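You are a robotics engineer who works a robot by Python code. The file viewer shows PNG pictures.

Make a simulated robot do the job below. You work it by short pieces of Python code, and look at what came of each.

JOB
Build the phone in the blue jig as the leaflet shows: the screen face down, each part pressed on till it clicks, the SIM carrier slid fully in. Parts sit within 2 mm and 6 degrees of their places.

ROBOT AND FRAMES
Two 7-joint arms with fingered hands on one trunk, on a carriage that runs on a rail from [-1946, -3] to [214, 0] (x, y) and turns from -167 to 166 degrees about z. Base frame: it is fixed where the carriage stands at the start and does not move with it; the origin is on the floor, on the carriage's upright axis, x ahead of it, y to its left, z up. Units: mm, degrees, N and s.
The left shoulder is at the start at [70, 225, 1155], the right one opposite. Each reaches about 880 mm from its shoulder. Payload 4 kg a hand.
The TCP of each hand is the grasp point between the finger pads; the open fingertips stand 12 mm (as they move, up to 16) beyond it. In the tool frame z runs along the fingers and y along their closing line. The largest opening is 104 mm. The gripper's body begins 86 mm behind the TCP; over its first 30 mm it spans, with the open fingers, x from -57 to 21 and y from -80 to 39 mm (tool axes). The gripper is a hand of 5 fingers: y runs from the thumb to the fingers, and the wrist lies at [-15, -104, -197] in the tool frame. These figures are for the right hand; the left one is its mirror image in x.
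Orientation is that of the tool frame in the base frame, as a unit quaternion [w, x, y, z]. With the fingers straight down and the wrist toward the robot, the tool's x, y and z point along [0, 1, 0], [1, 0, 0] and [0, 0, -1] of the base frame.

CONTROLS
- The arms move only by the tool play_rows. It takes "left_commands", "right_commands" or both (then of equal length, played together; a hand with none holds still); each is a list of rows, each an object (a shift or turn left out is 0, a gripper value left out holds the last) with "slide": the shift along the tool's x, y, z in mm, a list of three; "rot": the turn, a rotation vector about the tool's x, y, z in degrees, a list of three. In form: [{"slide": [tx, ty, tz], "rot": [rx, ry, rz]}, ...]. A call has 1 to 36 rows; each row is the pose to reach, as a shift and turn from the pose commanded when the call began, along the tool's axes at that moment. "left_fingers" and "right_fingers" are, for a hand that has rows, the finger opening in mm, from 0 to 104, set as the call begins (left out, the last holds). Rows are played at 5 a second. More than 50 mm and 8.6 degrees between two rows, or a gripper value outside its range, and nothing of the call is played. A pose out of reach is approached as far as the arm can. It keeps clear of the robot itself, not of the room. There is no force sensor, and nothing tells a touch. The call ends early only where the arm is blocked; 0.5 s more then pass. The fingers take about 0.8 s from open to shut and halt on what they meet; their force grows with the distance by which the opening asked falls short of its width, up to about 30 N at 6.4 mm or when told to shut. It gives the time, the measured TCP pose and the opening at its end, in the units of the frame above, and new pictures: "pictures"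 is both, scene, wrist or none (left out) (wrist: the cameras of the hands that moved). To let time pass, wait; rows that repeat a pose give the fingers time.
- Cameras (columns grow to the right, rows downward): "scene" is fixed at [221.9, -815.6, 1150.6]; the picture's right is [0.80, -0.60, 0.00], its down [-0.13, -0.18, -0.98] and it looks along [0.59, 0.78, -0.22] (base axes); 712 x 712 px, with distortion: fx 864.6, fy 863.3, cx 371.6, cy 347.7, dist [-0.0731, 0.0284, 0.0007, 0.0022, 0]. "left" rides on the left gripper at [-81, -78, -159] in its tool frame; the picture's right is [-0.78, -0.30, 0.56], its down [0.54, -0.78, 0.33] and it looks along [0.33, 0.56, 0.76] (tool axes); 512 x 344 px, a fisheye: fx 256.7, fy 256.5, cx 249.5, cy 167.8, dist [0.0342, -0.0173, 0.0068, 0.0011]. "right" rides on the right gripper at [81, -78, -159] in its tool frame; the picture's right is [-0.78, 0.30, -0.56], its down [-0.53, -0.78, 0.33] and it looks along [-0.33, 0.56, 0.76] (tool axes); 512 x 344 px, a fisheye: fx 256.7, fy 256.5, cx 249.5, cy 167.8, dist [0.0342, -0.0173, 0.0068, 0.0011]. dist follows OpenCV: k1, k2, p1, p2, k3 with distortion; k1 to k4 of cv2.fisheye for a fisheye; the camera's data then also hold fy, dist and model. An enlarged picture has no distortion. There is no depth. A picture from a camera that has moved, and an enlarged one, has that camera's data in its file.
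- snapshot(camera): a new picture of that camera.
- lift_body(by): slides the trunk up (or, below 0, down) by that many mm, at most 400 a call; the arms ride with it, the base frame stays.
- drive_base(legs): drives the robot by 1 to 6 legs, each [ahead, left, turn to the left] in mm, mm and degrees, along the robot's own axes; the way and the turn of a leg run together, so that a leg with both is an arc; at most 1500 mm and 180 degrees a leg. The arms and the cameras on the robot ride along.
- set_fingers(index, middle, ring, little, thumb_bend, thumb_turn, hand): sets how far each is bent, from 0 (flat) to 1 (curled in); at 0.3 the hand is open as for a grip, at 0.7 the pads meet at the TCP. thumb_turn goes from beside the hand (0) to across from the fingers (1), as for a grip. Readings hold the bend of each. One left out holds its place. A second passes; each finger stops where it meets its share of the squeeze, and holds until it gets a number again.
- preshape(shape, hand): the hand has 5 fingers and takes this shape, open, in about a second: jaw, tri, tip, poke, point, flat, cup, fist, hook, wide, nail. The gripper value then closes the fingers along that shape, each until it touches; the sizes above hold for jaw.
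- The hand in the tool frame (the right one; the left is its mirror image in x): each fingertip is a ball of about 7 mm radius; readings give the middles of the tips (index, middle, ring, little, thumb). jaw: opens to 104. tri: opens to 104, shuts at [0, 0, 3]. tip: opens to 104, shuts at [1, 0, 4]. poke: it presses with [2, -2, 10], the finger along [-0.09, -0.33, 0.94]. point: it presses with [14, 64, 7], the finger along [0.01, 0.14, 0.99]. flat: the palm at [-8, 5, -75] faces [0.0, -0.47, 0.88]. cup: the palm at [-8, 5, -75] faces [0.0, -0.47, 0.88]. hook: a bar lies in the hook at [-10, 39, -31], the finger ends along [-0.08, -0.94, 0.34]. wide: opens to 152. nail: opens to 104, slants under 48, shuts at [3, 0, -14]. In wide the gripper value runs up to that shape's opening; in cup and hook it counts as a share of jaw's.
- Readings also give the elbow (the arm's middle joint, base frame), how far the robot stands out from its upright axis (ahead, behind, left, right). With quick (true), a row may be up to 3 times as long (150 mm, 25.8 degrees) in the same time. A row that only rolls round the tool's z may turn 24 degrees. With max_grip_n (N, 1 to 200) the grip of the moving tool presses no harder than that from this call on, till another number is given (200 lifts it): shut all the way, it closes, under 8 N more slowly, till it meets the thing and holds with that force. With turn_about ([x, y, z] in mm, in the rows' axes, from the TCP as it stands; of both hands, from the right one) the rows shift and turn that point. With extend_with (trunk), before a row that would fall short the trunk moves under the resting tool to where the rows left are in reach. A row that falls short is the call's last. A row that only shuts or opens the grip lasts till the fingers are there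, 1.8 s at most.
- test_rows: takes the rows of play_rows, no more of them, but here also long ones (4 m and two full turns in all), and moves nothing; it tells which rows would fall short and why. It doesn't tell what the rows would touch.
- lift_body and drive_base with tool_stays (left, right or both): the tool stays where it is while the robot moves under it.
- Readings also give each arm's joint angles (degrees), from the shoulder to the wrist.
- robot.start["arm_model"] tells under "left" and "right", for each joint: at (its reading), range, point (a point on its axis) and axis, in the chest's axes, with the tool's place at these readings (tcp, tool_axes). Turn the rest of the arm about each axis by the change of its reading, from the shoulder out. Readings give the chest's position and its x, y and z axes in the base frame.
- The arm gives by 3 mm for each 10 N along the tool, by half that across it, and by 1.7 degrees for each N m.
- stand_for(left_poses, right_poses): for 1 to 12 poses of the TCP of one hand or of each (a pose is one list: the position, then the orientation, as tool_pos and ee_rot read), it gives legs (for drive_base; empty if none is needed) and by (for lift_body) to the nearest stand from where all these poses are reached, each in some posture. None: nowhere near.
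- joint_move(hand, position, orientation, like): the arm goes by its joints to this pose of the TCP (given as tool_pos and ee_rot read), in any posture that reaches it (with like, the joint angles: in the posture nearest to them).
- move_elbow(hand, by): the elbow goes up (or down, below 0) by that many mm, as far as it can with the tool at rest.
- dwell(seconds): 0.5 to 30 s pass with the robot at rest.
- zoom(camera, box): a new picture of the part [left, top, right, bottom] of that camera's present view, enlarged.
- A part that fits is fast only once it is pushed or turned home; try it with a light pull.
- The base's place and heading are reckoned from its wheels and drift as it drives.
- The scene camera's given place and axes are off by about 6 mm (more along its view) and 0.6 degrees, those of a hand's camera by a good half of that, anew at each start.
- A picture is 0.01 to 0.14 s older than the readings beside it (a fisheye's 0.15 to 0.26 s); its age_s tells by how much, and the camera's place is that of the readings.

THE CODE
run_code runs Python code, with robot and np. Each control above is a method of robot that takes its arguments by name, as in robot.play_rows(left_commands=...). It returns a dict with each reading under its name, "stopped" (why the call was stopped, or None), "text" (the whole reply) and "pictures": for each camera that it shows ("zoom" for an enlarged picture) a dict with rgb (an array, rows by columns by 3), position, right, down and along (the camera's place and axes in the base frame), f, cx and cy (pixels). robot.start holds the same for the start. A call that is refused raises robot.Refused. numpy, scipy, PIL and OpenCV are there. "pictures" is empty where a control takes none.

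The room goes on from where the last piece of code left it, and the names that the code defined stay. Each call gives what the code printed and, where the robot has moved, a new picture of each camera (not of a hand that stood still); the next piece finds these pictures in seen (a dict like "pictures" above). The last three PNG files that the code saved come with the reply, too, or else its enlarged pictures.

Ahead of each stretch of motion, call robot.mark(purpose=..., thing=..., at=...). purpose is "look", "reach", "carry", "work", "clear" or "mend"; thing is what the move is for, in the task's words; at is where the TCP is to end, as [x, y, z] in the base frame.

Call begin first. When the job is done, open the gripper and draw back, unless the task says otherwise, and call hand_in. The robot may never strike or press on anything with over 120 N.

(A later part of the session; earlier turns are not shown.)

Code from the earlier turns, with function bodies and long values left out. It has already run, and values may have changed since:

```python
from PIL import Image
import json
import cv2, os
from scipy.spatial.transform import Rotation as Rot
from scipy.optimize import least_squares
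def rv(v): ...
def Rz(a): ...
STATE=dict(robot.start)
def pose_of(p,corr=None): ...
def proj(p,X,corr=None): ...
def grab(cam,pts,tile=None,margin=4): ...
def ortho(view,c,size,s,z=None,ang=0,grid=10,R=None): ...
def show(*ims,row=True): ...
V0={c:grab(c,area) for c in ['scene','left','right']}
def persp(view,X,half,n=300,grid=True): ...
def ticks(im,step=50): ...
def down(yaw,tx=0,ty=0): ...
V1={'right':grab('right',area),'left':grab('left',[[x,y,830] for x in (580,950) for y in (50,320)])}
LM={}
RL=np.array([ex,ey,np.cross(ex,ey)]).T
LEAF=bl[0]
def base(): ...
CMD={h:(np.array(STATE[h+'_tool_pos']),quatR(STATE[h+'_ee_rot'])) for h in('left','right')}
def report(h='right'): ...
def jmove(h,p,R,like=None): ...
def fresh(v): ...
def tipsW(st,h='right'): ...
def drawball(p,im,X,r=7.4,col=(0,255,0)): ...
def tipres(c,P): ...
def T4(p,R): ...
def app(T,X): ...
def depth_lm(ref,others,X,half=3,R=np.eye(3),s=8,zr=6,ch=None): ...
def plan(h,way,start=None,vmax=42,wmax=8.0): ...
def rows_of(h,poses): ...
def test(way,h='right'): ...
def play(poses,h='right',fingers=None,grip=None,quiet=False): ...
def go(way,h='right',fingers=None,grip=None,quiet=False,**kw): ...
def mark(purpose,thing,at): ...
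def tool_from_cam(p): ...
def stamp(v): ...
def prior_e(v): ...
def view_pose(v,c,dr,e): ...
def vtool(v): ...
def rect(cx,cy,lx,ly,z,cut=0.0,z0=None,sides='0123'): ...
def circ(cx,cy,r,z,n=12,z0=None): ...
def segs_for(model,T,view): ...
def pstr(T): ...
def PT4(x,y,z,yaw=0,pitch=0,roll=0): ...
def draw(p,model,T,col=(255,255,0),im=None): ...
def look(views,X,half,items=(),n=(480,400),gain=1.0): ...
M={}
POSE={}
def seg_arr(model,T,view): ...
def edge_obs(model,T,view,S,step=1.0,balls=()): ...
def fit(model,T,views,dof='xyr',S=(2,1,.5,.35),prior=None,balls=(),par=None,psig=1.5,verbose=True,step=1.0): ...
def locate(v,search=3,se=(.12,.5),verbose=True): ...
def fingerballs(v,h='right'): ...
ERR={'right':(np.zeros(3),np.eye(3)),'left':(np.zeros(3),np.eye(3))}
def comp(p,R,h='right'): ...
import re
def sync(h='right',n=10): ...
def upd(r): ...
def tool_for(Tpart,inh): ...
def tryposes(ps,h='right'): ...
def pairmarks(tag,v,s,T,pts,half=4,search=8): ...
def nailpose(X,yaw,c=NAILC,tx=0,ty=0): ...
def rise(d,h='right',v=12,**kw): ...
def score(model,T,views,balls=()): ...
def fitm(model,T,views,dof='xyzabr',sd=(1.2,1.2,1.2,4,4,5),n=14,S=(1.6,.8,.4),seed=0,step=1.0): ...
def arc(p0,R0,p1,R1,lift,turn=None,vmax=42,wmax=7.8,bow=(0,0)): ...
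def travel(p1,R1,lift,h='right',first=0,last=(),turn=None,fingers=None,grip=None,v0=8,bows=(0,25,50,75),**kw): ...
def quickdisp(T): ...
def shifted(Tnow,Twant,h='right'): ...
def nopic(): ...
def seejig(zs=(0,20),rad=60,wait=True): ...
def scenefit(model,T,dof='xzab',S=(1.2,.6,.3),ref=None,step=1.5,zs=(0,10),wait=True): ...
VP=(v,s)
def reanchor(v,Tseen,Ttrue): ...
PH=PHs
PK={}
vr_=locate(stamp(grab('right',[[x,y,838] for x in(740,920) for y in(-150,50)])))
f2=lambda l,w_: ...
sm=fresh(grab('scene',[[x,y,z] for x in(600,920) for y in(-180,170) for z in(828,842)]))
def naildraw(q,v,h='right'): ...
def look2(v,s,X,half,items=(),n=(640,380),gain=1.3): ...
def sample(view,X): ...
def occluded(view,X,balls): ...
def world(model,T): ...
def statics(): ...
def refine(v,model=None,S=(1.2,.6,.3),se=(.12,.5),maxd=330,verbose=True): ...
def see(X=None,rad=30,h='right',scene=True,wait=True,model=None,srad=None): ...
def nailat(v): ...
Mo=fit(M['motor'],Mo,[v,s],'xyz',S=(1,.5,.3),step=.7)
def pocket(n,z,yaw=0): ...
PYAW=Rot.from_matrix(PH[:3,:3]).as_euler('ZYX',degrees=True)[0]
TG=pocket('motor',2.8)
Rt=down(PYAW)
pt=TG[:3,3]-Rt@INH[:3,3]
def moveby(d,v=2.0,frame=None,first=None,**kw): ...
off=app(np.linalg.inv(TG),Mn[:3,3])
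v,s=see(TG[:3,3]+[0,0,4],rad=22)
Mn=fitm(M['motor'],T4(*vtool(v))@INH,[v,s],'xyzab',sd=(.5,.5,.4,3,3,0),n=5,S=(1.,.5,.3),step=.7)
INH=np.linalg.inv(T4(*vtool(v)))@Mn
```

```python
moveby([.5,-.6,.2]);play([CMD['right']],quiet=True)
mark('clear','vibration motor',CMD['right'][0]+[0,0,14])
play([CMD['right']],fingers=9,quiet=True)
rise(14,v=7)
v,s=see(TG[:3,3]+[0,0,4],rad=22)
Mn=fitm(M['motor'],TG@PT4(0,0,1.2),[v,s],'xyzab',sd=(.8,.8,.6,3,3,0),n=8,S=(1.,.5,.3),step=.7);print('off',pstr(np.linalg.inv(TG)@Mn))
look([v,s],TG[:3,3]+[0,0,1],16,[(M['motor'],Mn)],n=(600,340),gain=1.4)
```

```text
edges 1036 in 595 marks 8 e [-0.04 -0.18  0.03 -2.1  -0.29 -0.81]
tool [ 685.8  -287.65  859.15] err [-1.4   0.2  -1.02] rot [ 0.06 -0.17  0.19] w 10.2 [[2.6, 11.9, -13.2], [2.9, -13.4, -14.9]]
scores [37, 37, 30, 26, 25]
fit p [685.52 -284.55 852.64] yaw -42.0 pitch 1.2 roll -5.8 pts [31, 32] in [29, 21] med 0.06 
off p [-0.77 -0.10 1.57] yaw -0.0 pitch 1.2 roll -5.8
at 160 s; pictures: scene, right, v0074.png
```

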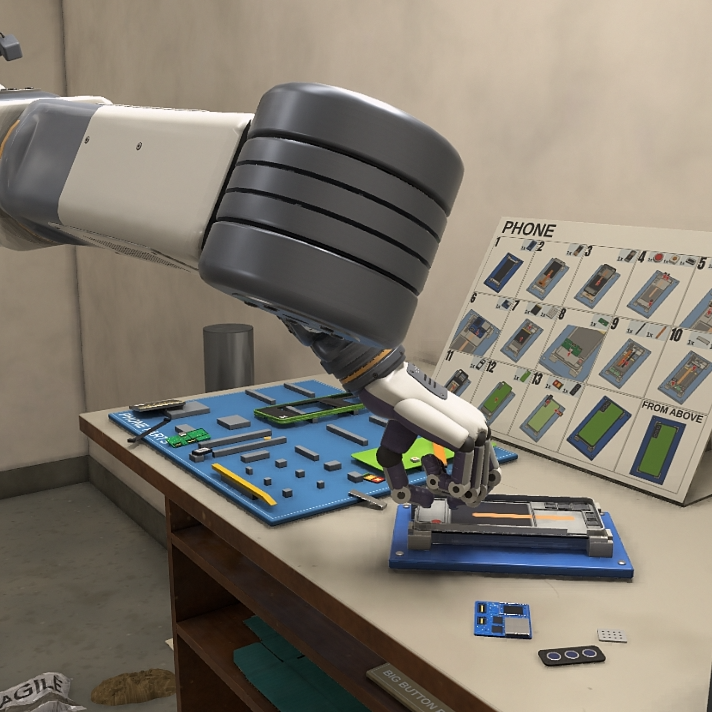

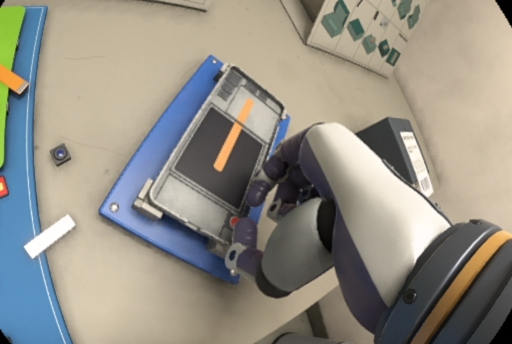

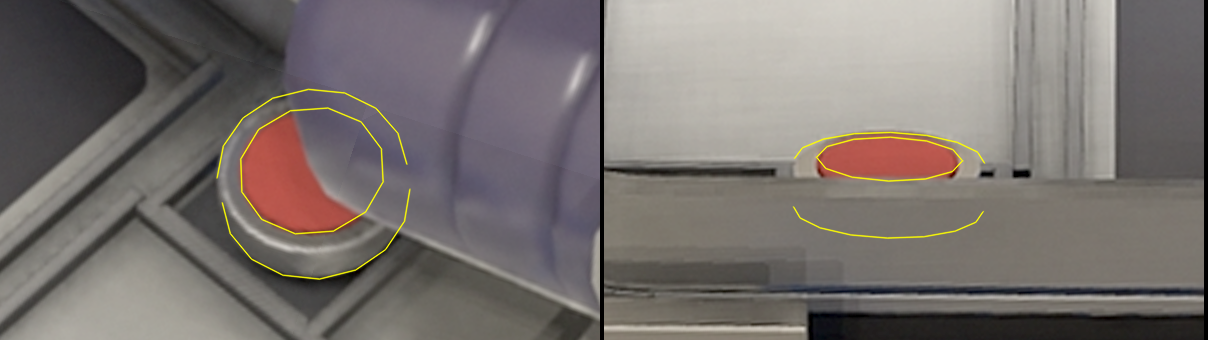

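```python
POKE=np.array([2,-2,10.])
def pokepose(X,yaw,tx=0,ty=0): R=down(yaw,tx,ty);return np.asarray(X,float)-R@POKE,R
Xp=app(PH,[-62,-28.6,4.0]);pp,Rp=pokepose(Xp,PYAW)
mark('work','vibration motor, press till it clicks',pp)
go([comp(pp+[0,0,14],Rp)+(10,)],quiet=True)
upd(robot.preshape(shape='poke',hand='right'));print(STATE['right_fingertips'])
v,s=see(Xp+[0,0,8],rad=25);print(STATE['right_fingertips'])
p,R=vtool(v);ims=[]
for w_ in(v,s):
    q=persp(w_,Xp+[0,0,12],26,(560,480));drawball(q,q['rgb'],p+R@STATE['right_fingertips'][0],6.5);drawball(q,q['rgb'],p+R@POKE,.4,(255,0,0));draw(q,M['motor'],Mn);ims.append(q['rgb'])
show(*ims)
```

```text
[[1.8, 3.0, 3.8], [-8.3, -3.4, -45.0], [-25.2, -7.1, -53.1], [-38.4, -8.3, -55.3], [9.9, 1.0, -39.0]]
edges 1104 in 635 marks 11 e [-0.03 -0.05  0.12 -1.77  0.14  0.53]
tool [ 688.75 -287.89  875.46] err [ 1.2  -0.54 -1.83] rot [-0.34  0.11 -0.1 ] w 0.1 [[2.3, 1.1, 3.0], [5.9, -2.8, -41.0]]
[[2.3, 1.1, 3.0], [-8.9, -4.1, -48.0], [-24.8, -7.2, -55.2], [-37.9, -9.3, -60.7], [5.9, -2.8, -41.0]]
at 163 s; pictures: scene, right, v0075.png
```

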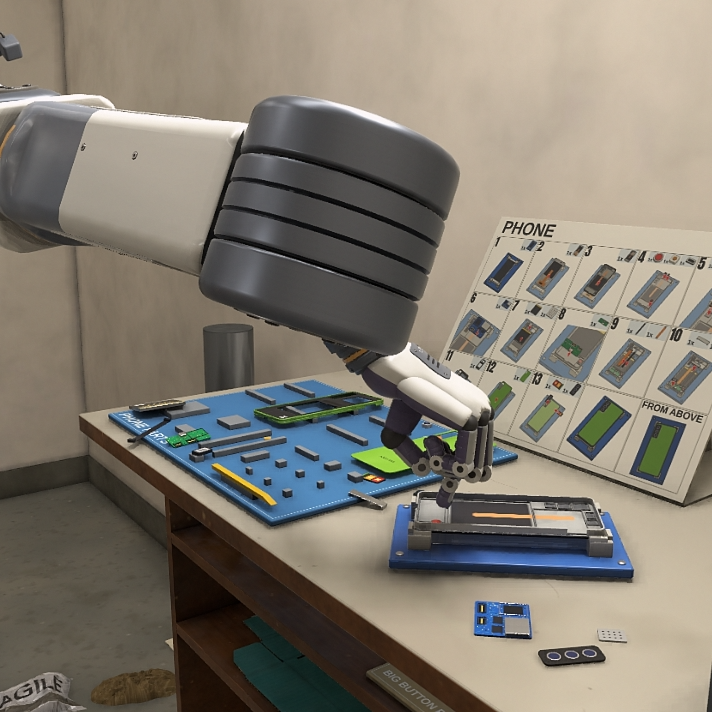

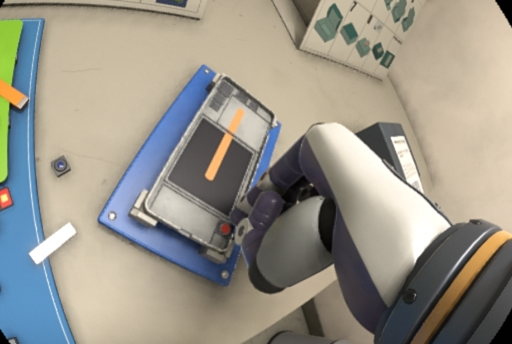

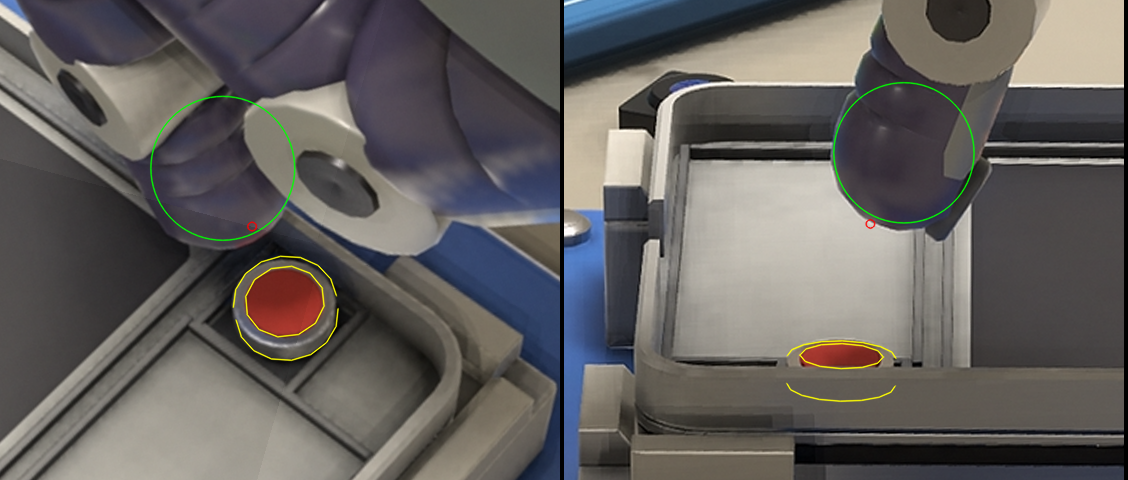

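```python
POKE=np.array([2.3,2.8,10.6])
Xp=app(PH,[-62,-28.7,2.8]);pp,Rp=pokepose(Xp,PYAW)
ERR['right']=(np.array([-.3,-.3,-1.]),np.eye(3))
go([comp(pp+[0,0,4],Rp)+(6,),comp(pp-[0,0,5],Rp)+(2.2,)],quiet=True)
v,s=see(Xp,rad=20);p,R=vtool(v);print('poke at',app(np.linalg.inv(PH),p+R@POKE))
a=persp(s,Xp+[0,0,3],16,(400,300))['rgb']
rise(20,v=10)
v,s=see(Xp,rad=20)
Mn=fitm(M['motor'],TG@PT4(-.5,0,.3),[v,s],'xyz',sd=(.5,.5,.7,0,0,0),n=6,S=(1.,.5,.3),step=.7);print('off',pstr(np.linalg.inv(TG)@Mn))
show(a,draw(persp(v,Xp,14,(400,300)),M['motor'],Mn),draw(persp(s,Xp,14,(400,300)),M['motor'],Mn))
```

```text
edges 1097 in 619 marks 11 e [-0.01 -0.07  0.12 -1.82  0.1   0.48]
tool [ 688.68 -287.94  875.4 ] err [ 6.06 -3.99 17.73] rot [-0.38  0.25 -0.29] w 0.1 [[1.9, 0.4, 3.1], [5.9, -2.8, -41.0]]
poke at [-54.77 -27.29  16.51]
edges 1120 in 629 marks 11 e [-0.05 -0.02  0.03 -1.74 -0.89 -0.34]
tool [ 689.74 -288.69  880.57] err [ 7.12 -4.75  2.9 ] rot [-0.13  0.75 -0.34] w 0.1 [[1.9, 0.4, 3.1], [5.9, -2.8, -41.0]]
scores [47, 46, 46, 46, 21]
fit p [685.57 -284.68 852.33] yaw -41.9 pitch 0.0 roll 0.0 pts [54, 27] in [49, 12] med 0.06 
off p [-0.65 -0.16 1.26] yaw 0.0 pitch 0.0 roll 0.0
at 165 s; pictures: scene, right, v0076.png
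```

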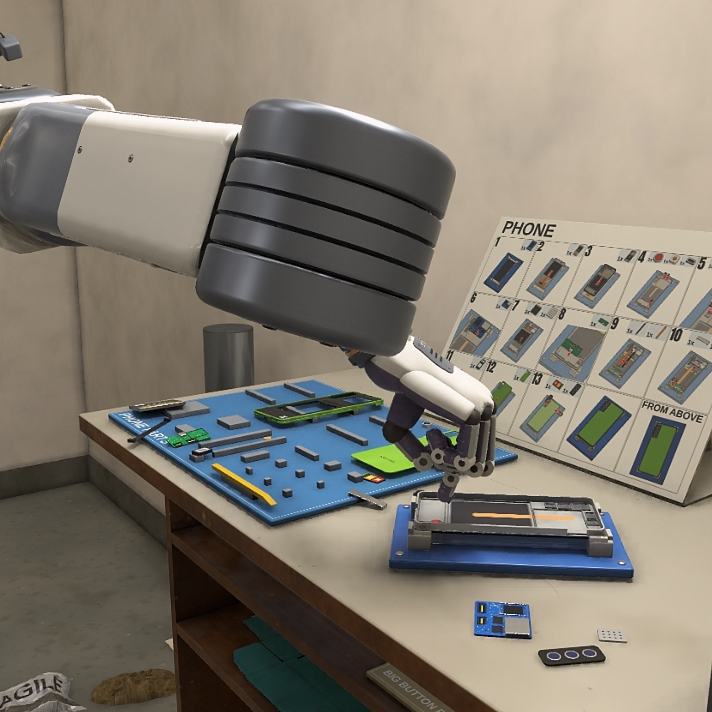

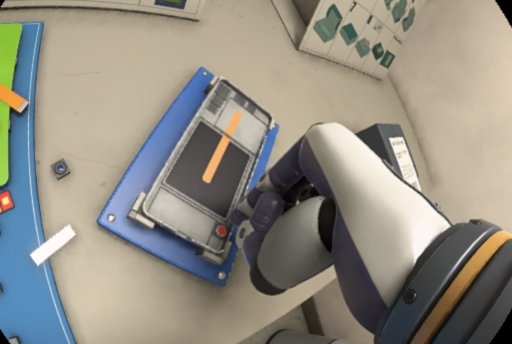

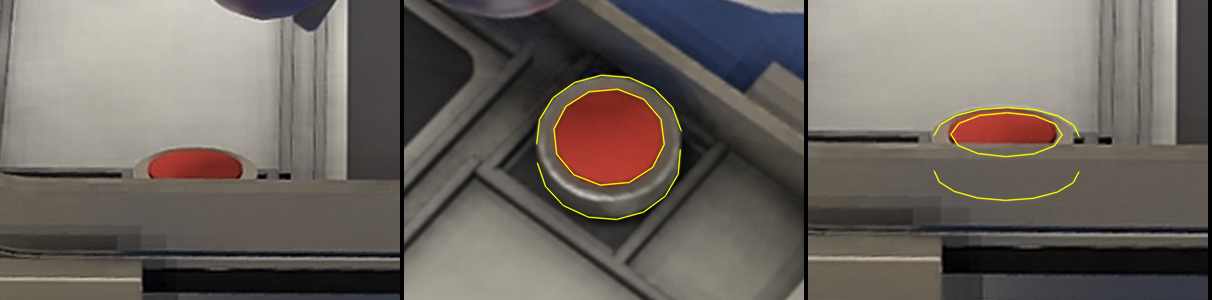

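```python
print(STATE['right_joint angles'])
r=upd(robot.lift_body(by=60,tool_stays='right'));print(base(),STATE['right_joint angles']);sync()
def play(poses,h='right',fingers=None,grip=None,quiet=False,tol=None):
    moving=any(np.linalg.norm(p-CMD[h][0])>.01 or not np.allclose(R,CMD[h][1]) for p,R in poses)
    if moving and not tryposes(poses,h): raise RuntimeError('out of reach, nothing moved')
    while poses:
        ch,poses=poses[:36],poses[36:];kw={h+'_commands':rows_of(h,ch)}
        if fingers is not None: kw[h+'_fingers']=float(fingers)
        if grip is not None: kw['max_grip_n']=grip
        r=upd(robot.play_rows(**kw));CMD[h]=ch[-1];fingers=grip=None
        t=robot.test_rows(**{h+'_commands':[{}]})['text'];m=np.array(json.loads(re.search(h+r' fingertips at the last pose.*?: (\[\[.*?\]\])',t).group(1)))
        d=(m-(CMD[h][0]+np.array(STATE[h+'_fingertips'])@CMD[h][1].T)).mean(0)
        if r.get('stopped') or np.linalg.norm(d)>1.6: print('commanded pose differs',d,r.get('stopped'));sync(h);report(h);raise RuntimeError('fell short')
    if not quiet: report(h)
    return r
v,s=see(Xp,rad=20,scene=False,wait=False);nopic()
```

```text
[99.5, 115.0, -117.2, 143.6, 37.2, -91.9, 104.7]
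(211.7, -0.6, np.float64(29.84935381898058), 1215.6) [95.9, 110.0, -128.3, 139.1, 28.1, -84.5, 114.2]
sync right [ 691.06 -288.88  880.65] was [ 682.62 -283.94  877.67] rms 0.51 rot [ 0.02  0.6  -0.19]
edges 1121 in 633 marks 6 e [-0.02 -0.05  0.04 -2.77 -0.98 -0.54]
tool [ 689.17 -289.15  879.87] err [-1.88 -0.27 -0.78] rot [-0.12  0.12 -0.13] w 0.1 [[1.9, 0.4, 3.1], [5.9, -2.8, -41.0]]
at 166 s; pictures: scene, left, blank.png
```

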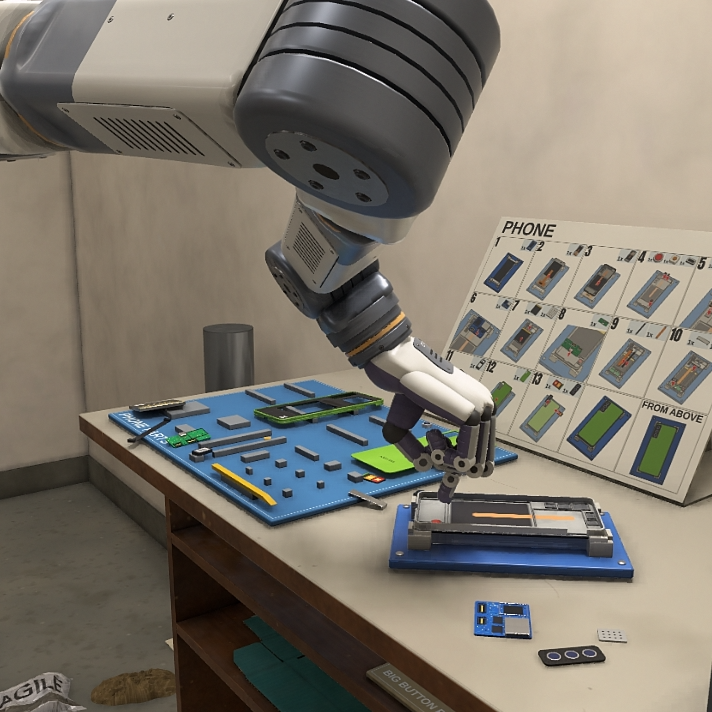

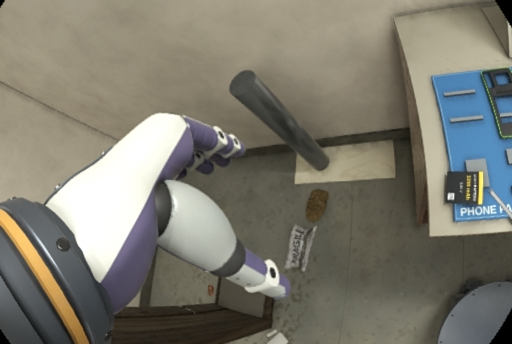

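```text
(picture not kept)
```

```python
ERR['right']=(np.array([-1.5,-.3,-.8]),np.eye(3))
go([comp(pp+[0,0,5],Rp)+(7,),comp(pp-[0,0,5],Rp)+(2.2,)],quiet=True)
v,s=see(Xp,rad=20);p,R=vtool(v);print('poke at',app(np.linalg.inv(PH),p+R@POKE))
a=persp(s,Xp+[0,0,3],16,(400,300))['rgb']
rise(22,v=11)
v,s=see(Xp,rad=20)
Mn=fitm(M['motor'],TG@PT4(-.5,0,.3),[v,s],'xyz',sd=(.5,.5,.7,0,0,0),n=6,S=(1.,.5,.3),step=.7);print('off',pstr(np.linalg.inv(TG)@Mn))
show(a,draw(persp(v,Xp,14,(400,300)),M['motor'],Mn),draw(persp(s,Xp,14,(400,300)),M['motor'],Mn))
```

```text
edges 1030 in 548 marks 10 e [ 0.   -0.02  0.08 -0.94 -0.1  -0.77]
tool [ 683.21 -284.59  861.01] err [-0.62 -0.64  3.54] rot [-0.09 -0.3   0.12] w 0.1 [[3.0, -0.8, 2.3], [5.8, -3.6, -40.7]]
poke at [-61.07 -28.33   2.16]
edges 1106 in 764 marks 11 e [-0.13 -0.16  0.03 -2.09 -0.56  0.08]
tool [ 682.75 -283.96  878.78] err [-1.07 -0.02 -0.69] rot [-0.01 -0.09  0.22] w 0.1 [[2.3, 1.1, 3.2], [5.9, -3.2, -40.7]]
scores [42, 26, 25, 24, 24]
fit p [685.41 -284.82 852.37] yaw -41.9 pitch 0.0 roll 0.0 pts [46, 29] in [35, 15] med 0.04 
off p [-0.67 -0.38 1.30] yaw 0.0 pitch 0.0 roll 0.0
at 170 s; pictures: scene, right, v0077.png
```

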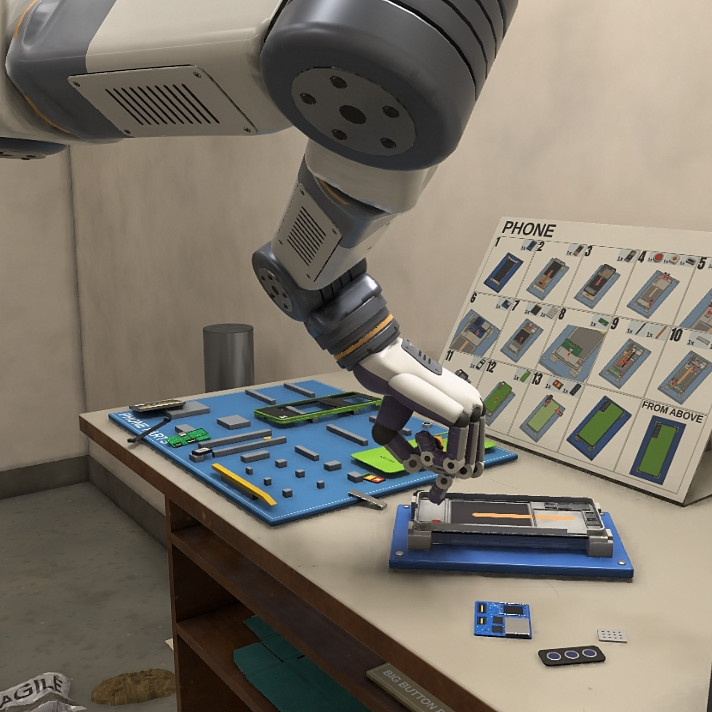

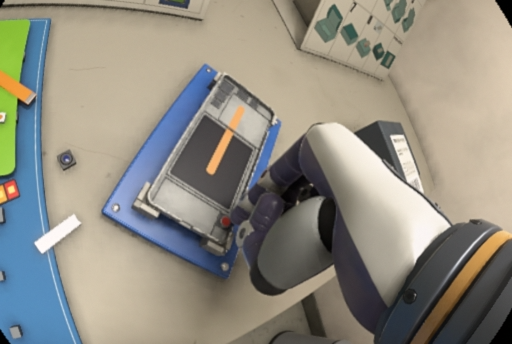

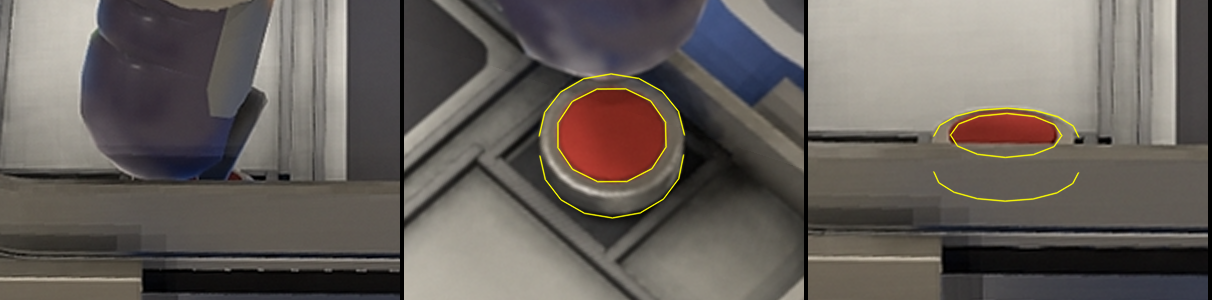

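```python
show(ortho(v,app(PH,[-62,-29,1.2]),(22,22),26,ang=PYAW,grid=2),ortho(v,app(PH,[-62,-29,4.1]),(22,22),26,ang=PYAW,grid=2))
show(ortho(VP[0],app(PH,[-62,-29,1.2]),(22,22),18,ang=PYAW,grid=2),ticks(persp(s,app(PH,[-62,-29,3]),10,(600,396))['rgb']))
print(app(np.linalg.inv(PH),pose_of(v['raw'])[1]),app(np.linalg.inv(PH),pose_of(s['raw'])[1]))
```

```text
[-138.51   49.02  187.48] [ -52.14 -732.53  307.16]
at 170 s; pictures: v0078.png, v0079.png
```

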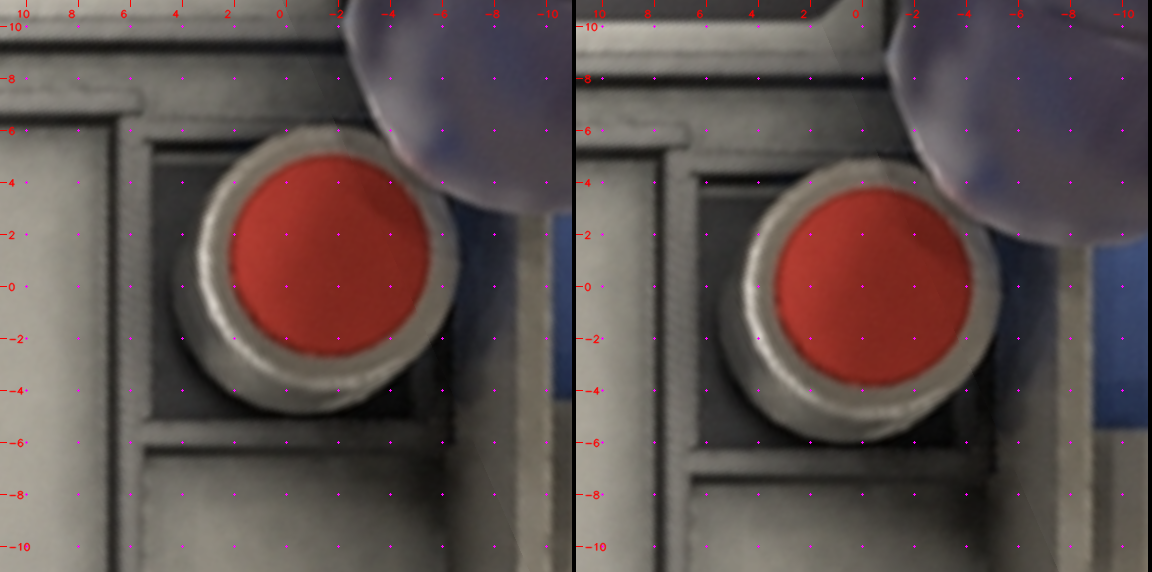

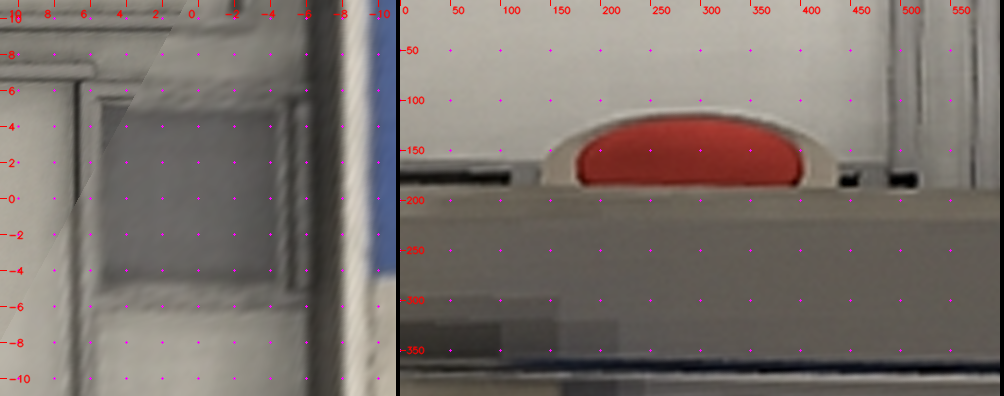

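```python
PK['motor'][:2]=[-61.95,-29.05];TG=pocket('motor',2.95)
Xp=app(PH,[-62,-29,2.9]);pp,Rp=pokepose(Xp,PYAW)
ERR['right']=(np.array([-.8,-.3,-.8]),np.eye(3))
go([comp(pp+[0,0,4],Rp)+(7,),comp(pp-[0,0,9],Rp)+(2.2,)],quiet=True)
v,s=see(Xp,rad=20);p,R=vtool(v);print('poke at',app(np.linalg.inv(PH),p+R@POKE))
a=persp(s,Xp+[0,0,2],12,(400,300))['rgb']
rise(26,v=12)
v,s=see(Xp,rad=20)
Mn=fitm(M['motor'],TG@PT4(0,0,.3),[v,s],'xyz',sd=(.5,.5,.7,0,0,0),n=6,S=(1.,.5,.3),step=.7);print('off',pstr(np.linalg.inv(TG)@Mn))
show(a,draw(persp(v,Xp,12,(400,300)),M['motor'],Mn),draw(persp(s,Xp+[0,0,2],12,(400,300)),M['motor'],Mn))
```

```text
edges 1024 in 609 marks 10 e [-0.11 -0.17 -0.   -1.59 -0.54  0.11]
tool [ 684.07 -285.12  861.21] err [ 1.15 -0.96  7.64] rot [-0.13 -0.84  0.03] w 0.1 [[2.9, -1.3, 2.2], [5.9, -3.2, -40.7]]
poke at [-59.98 -28.1    2.4 ]
edges 1119 in 771 marks 10 e [-0.04 -0.14  0.12 -1.59 -0.51 -0.68]
tool [ 681.81 -283.85  878.99] err [-1.11  0.32 -0.58] rot [ 0.1  -0.11  0.21] w 0.1 [[2.3, -0.3, 3.2], [5.9, -3.2, -40.7]]
scores [37, 33, 29, 26, 26]
fit p [685.57 -285.15 852.25] yaw -41.9 pitch 0.0 roll 0.0 pts [40, 29] in [30, 13] med 0.07 
off p [0.17 -0.45 1.03] yaw 0.0 pitch 0.0 roll 0.0
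at 174 s; pictures: scene, v0080.png
```

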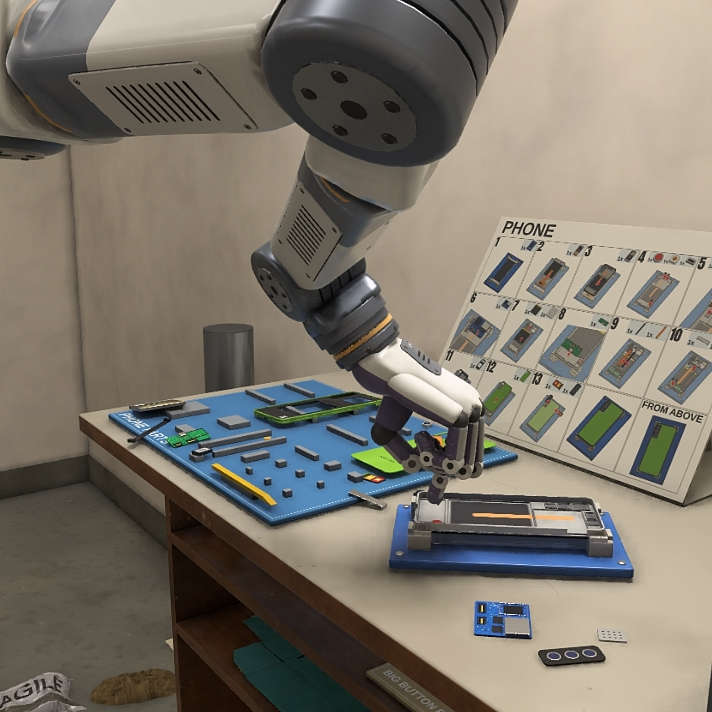

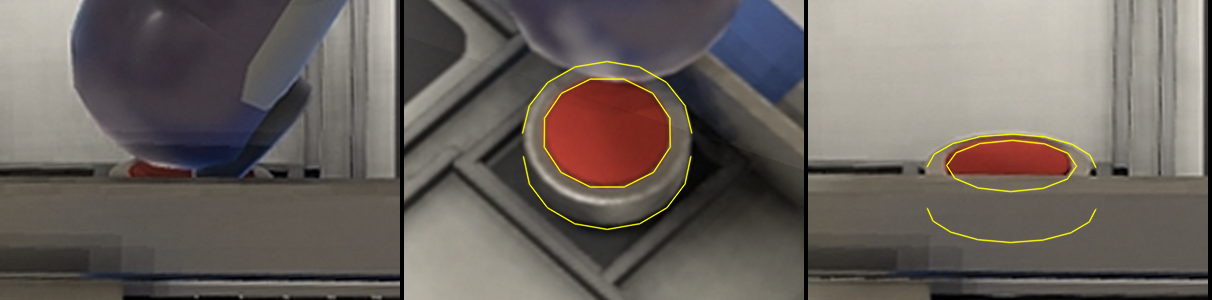

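```python
a=np.array(Image.open('v0077.png'))[:,:400];b=np.array(Image.open('v0080.png'))[:,:400]
A=cv2.resize(a[125:200,110:290],None,fx=3.6,fy=3.6,interpolation=cv2.INTER_CUBIC);Bq=cv2.resize(b[110:210,80:320],None,fx=2.7,fy=2.7,interpolation=cv2.INTER_CUBIC)
cv2.ellipse(A,(int((200-110-4)*3.6),int((169.6-125)*3.6)),(int(62.5*3.6),int(24*3.6)),0,0,360,(255,255,0),1)
cv2.ellipse(Bq,(int((200-80)*2.7),int((150+.8*.922*16.67-110)*2.7)),(int(83.3*2.7),int(32.2*2.7)),0,0,360,(255,255,0),1)
show(A,Bq)
lv=grab('scene',[LEAF+RL@[a,b,0] for a in(85,175) for b in(-165,-265)]);fresh(lv)
Pl=np.array([LM[n]['X'] for n in LM if n[0]=='L']);c=Pl.mean(0);nrm=np.linalg.svd(Pl-c)[2][2];nrm*=-np.sign(nrm[0]);ey=np.array([0,1.,0]);ey-=nrm*(ey@nrm);ey/=np.linalg.norm(ey);RLF=np.array([np.cross(ey,nrm),ey,nrm]).T;print(RLF)
show(ortho(lv,LM['L8']['X']+RLF@[-45,-35,0],(84,70),11,R=RLF,grid=0))
```

```text
[[ 0.5  -0.   -0.87]
 [-0.    1.   -0.  ]
 [ 0.87  0.    0.5 ]]
at 174 s; pictures: v0081.png, v0082.png
```

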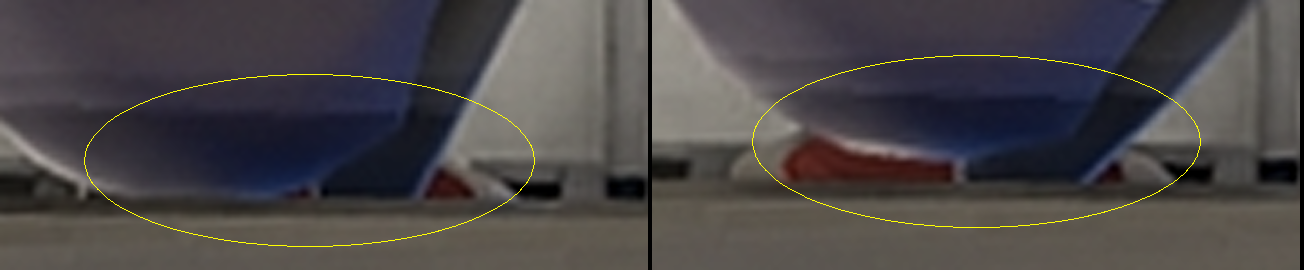

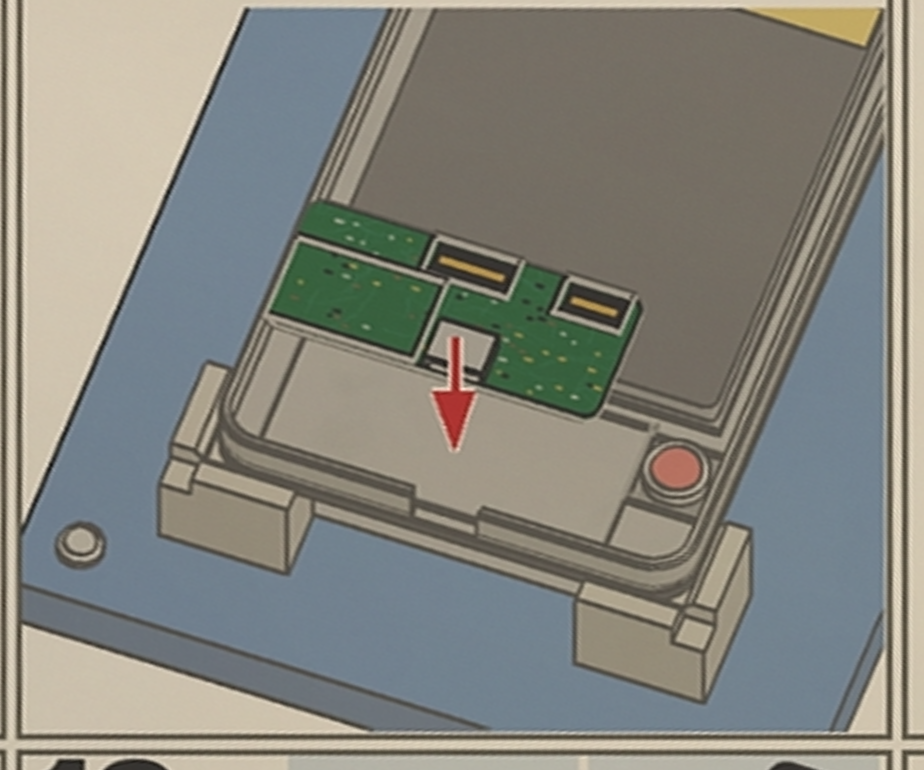

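```python
vq=locate(stamp(grab('right',[[x,y,835] for x in(770,900) for y in(-150,-30)])),verbose=False);refine(vq)
f=lambda a,h,r:rect(0,0,a,a,0,.7,z0=-h)+circ(0,0,r,.1,8)
best=[]
for yw in range(0,90,15):
    T_,pr=fit(f,PT4(800.3,-113.3,838.6,yw),[sm,vq],'xyzr',par=[8,3.2,2],S=(1.2,.6,.3),step=.6,verbose=False,psig=.5);best.append((score(f(*pr),T_,[sm,vq]),T_,pr))
sc,Se,pr=max(best,key=lambda b:b[0]);print(sc,pstr(Se),pr);M['sens']=f(*pr)
f=lambda a,b,h:rect(0,0,a,b,0,1.2,z0=-h)
Ea,pr=fit(f,PT4(874,-43,830,18),[V1['right'],V0['right'],V0['left'],vr_],'xyzr',par=[12,6,2.5],S=(1.2,.6,.3),step=.6,psig=.5);M['ear']=f(*pr)
show(*[draw(persp(w_,Se[:3,3],10,(260,260)),M['sens'],Se) for w_ in(sm,vq)],*[draw(persp(w_,Ea[:3,3],10,(260,260)),M['ear'],Ea) for w_ in(V1['right'],vr_,V0['left'])])
print(LM['ald']['X'])
```

```text
edges 370 in 176 marks 0 e [ 0.11  0.15 -0.01  0.18  0.07  0.27]
35.03999715965329 p [801.72 -113.18 838.13] yaw 82.5 pitch 0.0 roll 0.0 [7.97 3.48 2.19]
fit p [874.48 -42.77 829.90] yaw 20.1 pitch 0.0 roll 0.0 pts [35, 35, 36, 22] in [17, 29, 32, 21] med 0.03 [11.8   4.48  2.08]
[780.22 -90.44 835.35]
at 174 s; pictures: v0083.png
```

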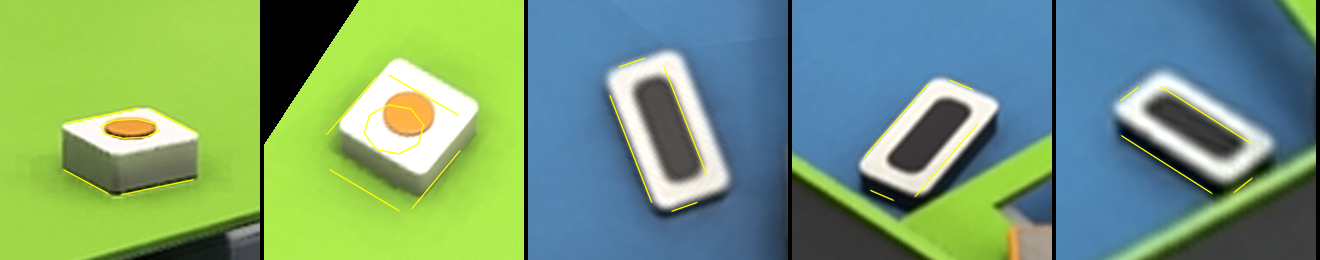

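```python
M['sens']=rect(0,0,8,8,0,.7,z0=-3)+circ(0,0,2.0,.1,8)
M['ear']=rect(0,0,12,6,0,1.2,z0=-2.5)+rect(0,0,9,2.9,0,1.1,sides='13')
Ea=fitm(M['ear'],PT4(874.3,-43.5,829.9,20),[V1['right'],V0['right'],V0['left'],vr_],'xyzr',sd=(.4,.4,.3,0,0,3),n=5,S=(.8,.4,.3),step=.6);POSE['ear']=Ea
Se=fit(M['sens'],PT4(801.7,-113.2,838.3,-7.5),[sm],'xyr',S=(.8,.4,.3),step=.6)
ZC=835.3;NAILC=np.array([2.8,-1.2,-7.2])
pg,Rg=nailpose(np.r_[Se[:2,3],ZC+.9]+Rz(82.5)@[1.5,0,0],-7.5,NAILC)
mark('reach','sensor',pg)
upd(robot.preshape(shape='nail',hand='right'))
ERR['right']=(np.array([0,-.8,-1.]),np.eye(3))
travel(*comp(pg+[0,0,14],Rg),890,fingers=15,last=[comp(pg+[0,0,7],Rg)+(3.5,)])
v,s=see(Se[:3,3],rad=28)
Se=fitm(M['sens'],Se,[v,s],'xyzr',sd=(.5,.5,.3,0,0,5),n=6,S=(1,.5,.3),step=.6)
look2(v,s,Se[:3,3]+[0,0,3],22,[(M['sens'],Se)],n=(600,340))
```

```text
scores [110, 110, 109, 109, 91]
fit p [874.59 -43.59 829.99] yaw 20.2 pitch 0.0 roll 0.0 pts [66, 66, 64, 66] in [51, 39, 41, 62] med 0.06 
fit p [801.29 -113.73 838.30] yaw -7.2 pitch 0.0 roll 0.0 pts [60] in [54] med 0.05 
t 177.7 right at [ 802.5 -114.3  836.7] err [ 0.19  0.07 -0.3 ] rot err [-0.14  0.33  0.21] w 15.7 tips [3.1, 15.2, -14.0] [3.1, -16.8, -14.7]
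edges 364 in 301 marks 18 e [-0.04  0.01 -0.01 -0.72 -0.82  0.24]
tool [ 801.5  -114.7   836.41] err [-0.81 -0.32 -0.59] rot [-0.09  0.3   0.07] w 15.7 [[3.1, 15.2, -14.0], [3.1, -16.8, -14.7]]
scores [42, 42, 39, 38, 38]
fit p [800.57 -114.67 838.70] yaw -8.1 pitch 0.0 roll 0.0 pts [38, 59] in [25, 53] med 0.06
at 178 s; pictures: scene, right, v0084.png
```

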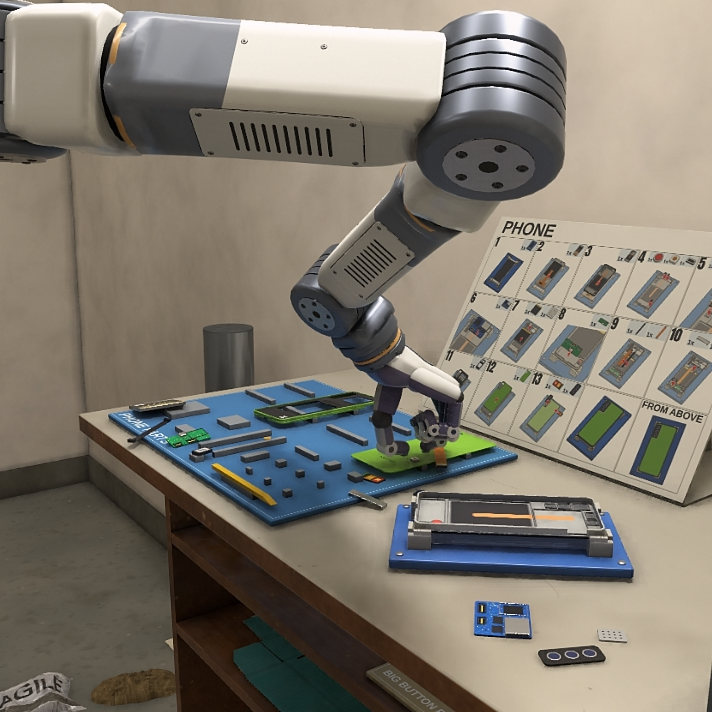

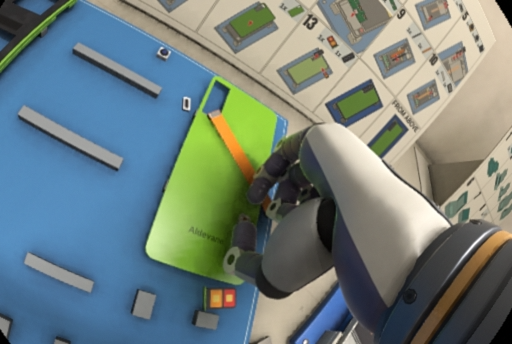

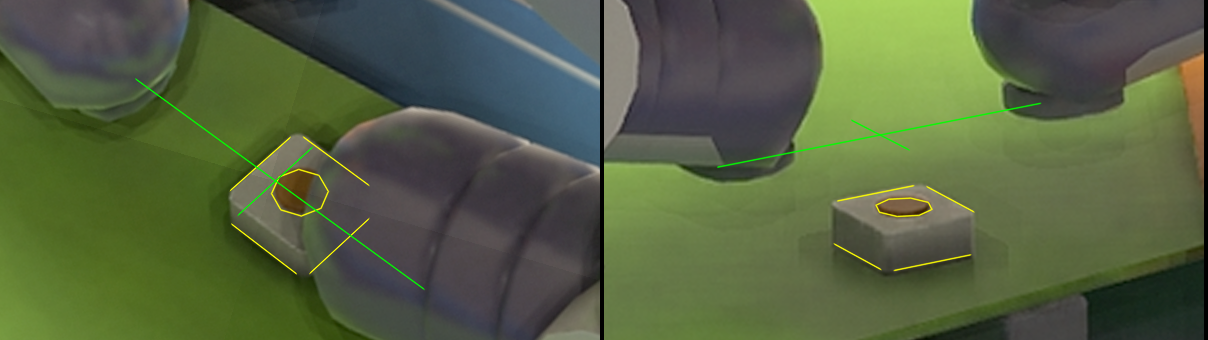

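```python
def yawof(T): return Rot.from_matrix(T[:3,:3]).as_euler('ZYX',degrees=True)[0]
def descend(Xn,yaw,c=None,tx=0,ty=0,over=3.):
    pg,Rg=nailpose(Xn,yaw,NAILC if c is None else c,tx,ty);go([comp(pg+[0,0,over],Rg)+(4,),comp(pg,Rg)+(1.6,)],quiet=True)
def inframe(T,X): return app(np.linalg.inv(T),X)
yw=yawof(Se);Xn=app(Se,[0,1.3,-1.8]);descend(Xn,yw)
v,s=see(Se[:3,3],rad=22);print('nails in part',inframe(Se,nailat(v)))
look2(v,s,Se[:3,3],16,[(M['sens'],Se)],n=(500,280))
```

```text
edges 353 in 298 marks 17 e [-0.01 -0.04  0.01 -1.23 -0.88  0.2 ]
tool [ 801.36 -117.14  829.55] err [-0.99 -1.15 -0.74] rot [-0.08 -0.11  0.2 ] w 15.7 [[3.1, 15.2, -14.0], [3.1, -16.8, -14.7]]
nails in part [-0.12  0.45 -1.96]
at 180 s; pictures: scene, right, v0085.png
```

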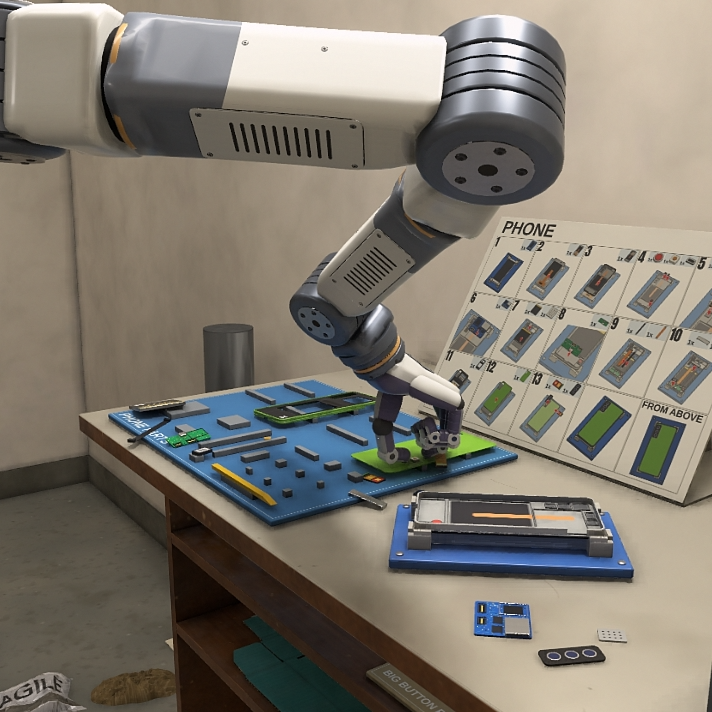

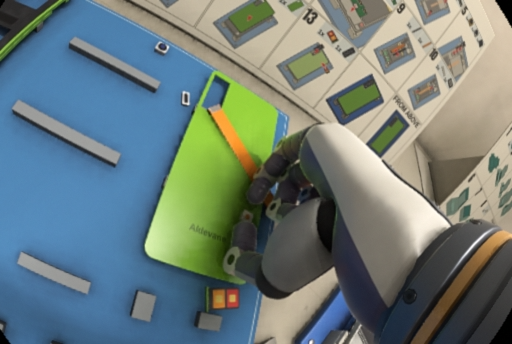

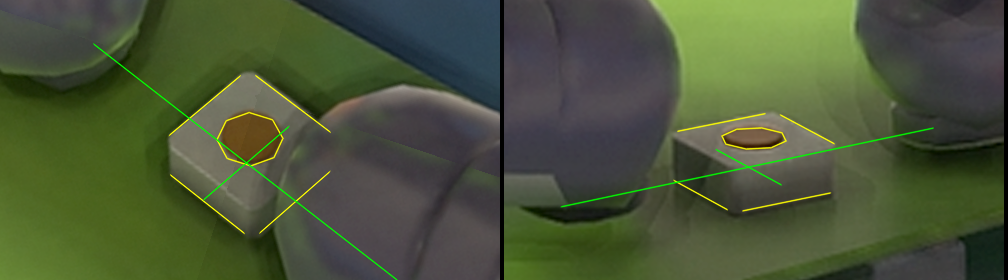

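```python
def inhand(n,T0,v,s,dof='xyzabr',sd=(.6,.6,.4,4,4,4),k=6,step=.6,S=(1.2,.6,.3)):
    T=fitm(M[n],T0,[w_ for w_ in(v,s) if w_ is not None],dof,sd=sd,n=k,S=S,step=step);I=np.linalg.inv(T4(*vtool(v)))@T;print('in hand',pstr(I));return T,I
play([CMD['right']],fingers=0,grip=2.5,quiet=True)
mark('carry','sensor to its pocket',app(PH,[74.6,-10,-3]))
rise(10,v=5)
v,s=see(Se[:3,3]+[0,0,10],rad=22)
Tn,INH=inhand('sens',T4([0,0,9.7],np.eye(3))@Se@PT4(-.8,0,0),v,s)
look2(v,s,Tn[:3,3],14,[(M['sens'],Tn)],n=(500,300))
```

```text
edges 368 in 304 marks 20 e [ 0.03 -0.03  0.03 -0.73 -1.31 -0.78]
tool [ 801.38 -115.47  838.82] err [-0.97  0.53 -1.47] rot [-0.08 -0.08  0.19] w 1.6 [[4.0, 6.8, -13.0], [1.8, -12.3, -14.0]]
scores [16, 16, 16, 16, 15]
fit p [798.29 -114.40 848.10] yaw -6.2 pitch -2.1 roll 5.7 pts [9, 27] in [6, 23] med 0.03 
in hand p [0.64 -3.15 -9.30] yaw 88.2 pitch 1.8 roll -174.4
at 183 s; pictures: scene, right, v0086.png
```

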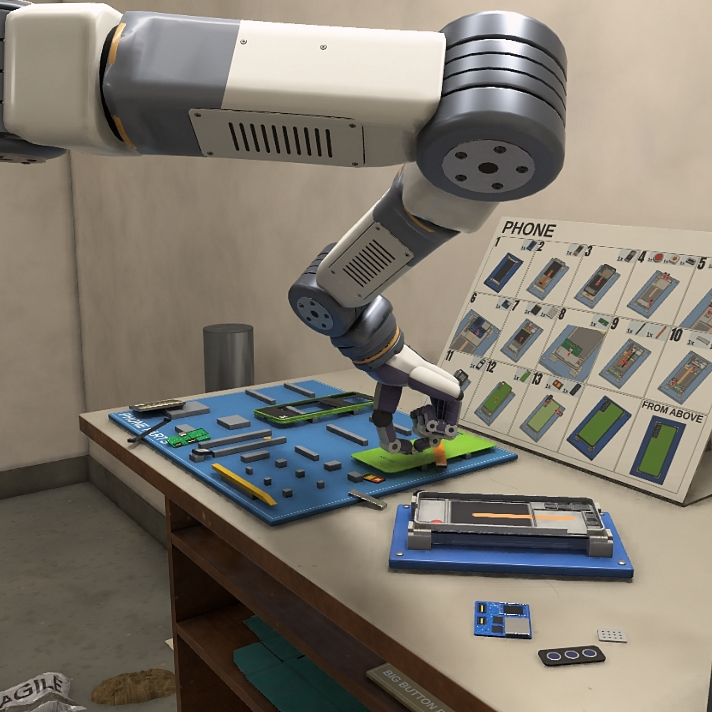

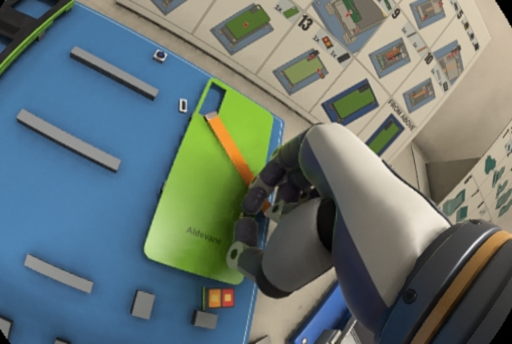

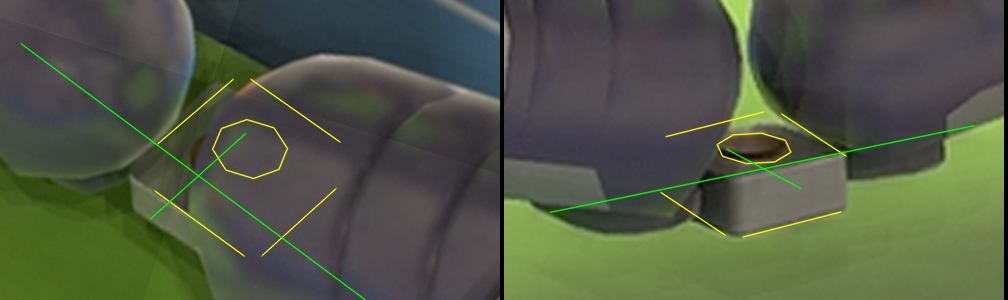

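```python
def crops(views,X,half=8,n=(440,400),gain=1.6,items=()):
    Q=[persp(w_,X,half,n) for w_ in views]
    for q in Q:
        a=q['rgb'].astype(float);lo,hi=np.percentile(a,.5),np.percentile(a,99.5);q['rgb']=(255*np.clip((a-lo)/(hi-lo+1),0,1)**(1/gain*1.2)).astype(np.uint8)
        for it,col in zip(items,[(255,255,0),(255,0,255)]): draw(q,it[0],it[1],col)
    show(*[ticks(q['rgb']) for q in Q]);return Q
def solve(T0,obs,sd=(3,3,3,6,6,8)):
    """obs: (picture, point in the part, (u,v))"""
    def f(x):
        T=T0@T4(x[:3],rv(x[3:]));return np.r_[np.concatenate([(proj(q,app(T,p))-uv)/(q['f']/np.linalg.norm(T[:3,3]-q['adj'][1]))/.12 for q,p,uv in obs]),x/sd]
    r=least_squares(f,np.zeros(6));T=T0@T4(r.x[:3],rv(r.x[3:]));print('solved',pstr(T),'res',(r.fun[:-6]*.12).round(2));return T
Q=crops([v,s],nailat(v)+[0,0,.5])
```

```text
at 183 s; pictures: v0087.png
```

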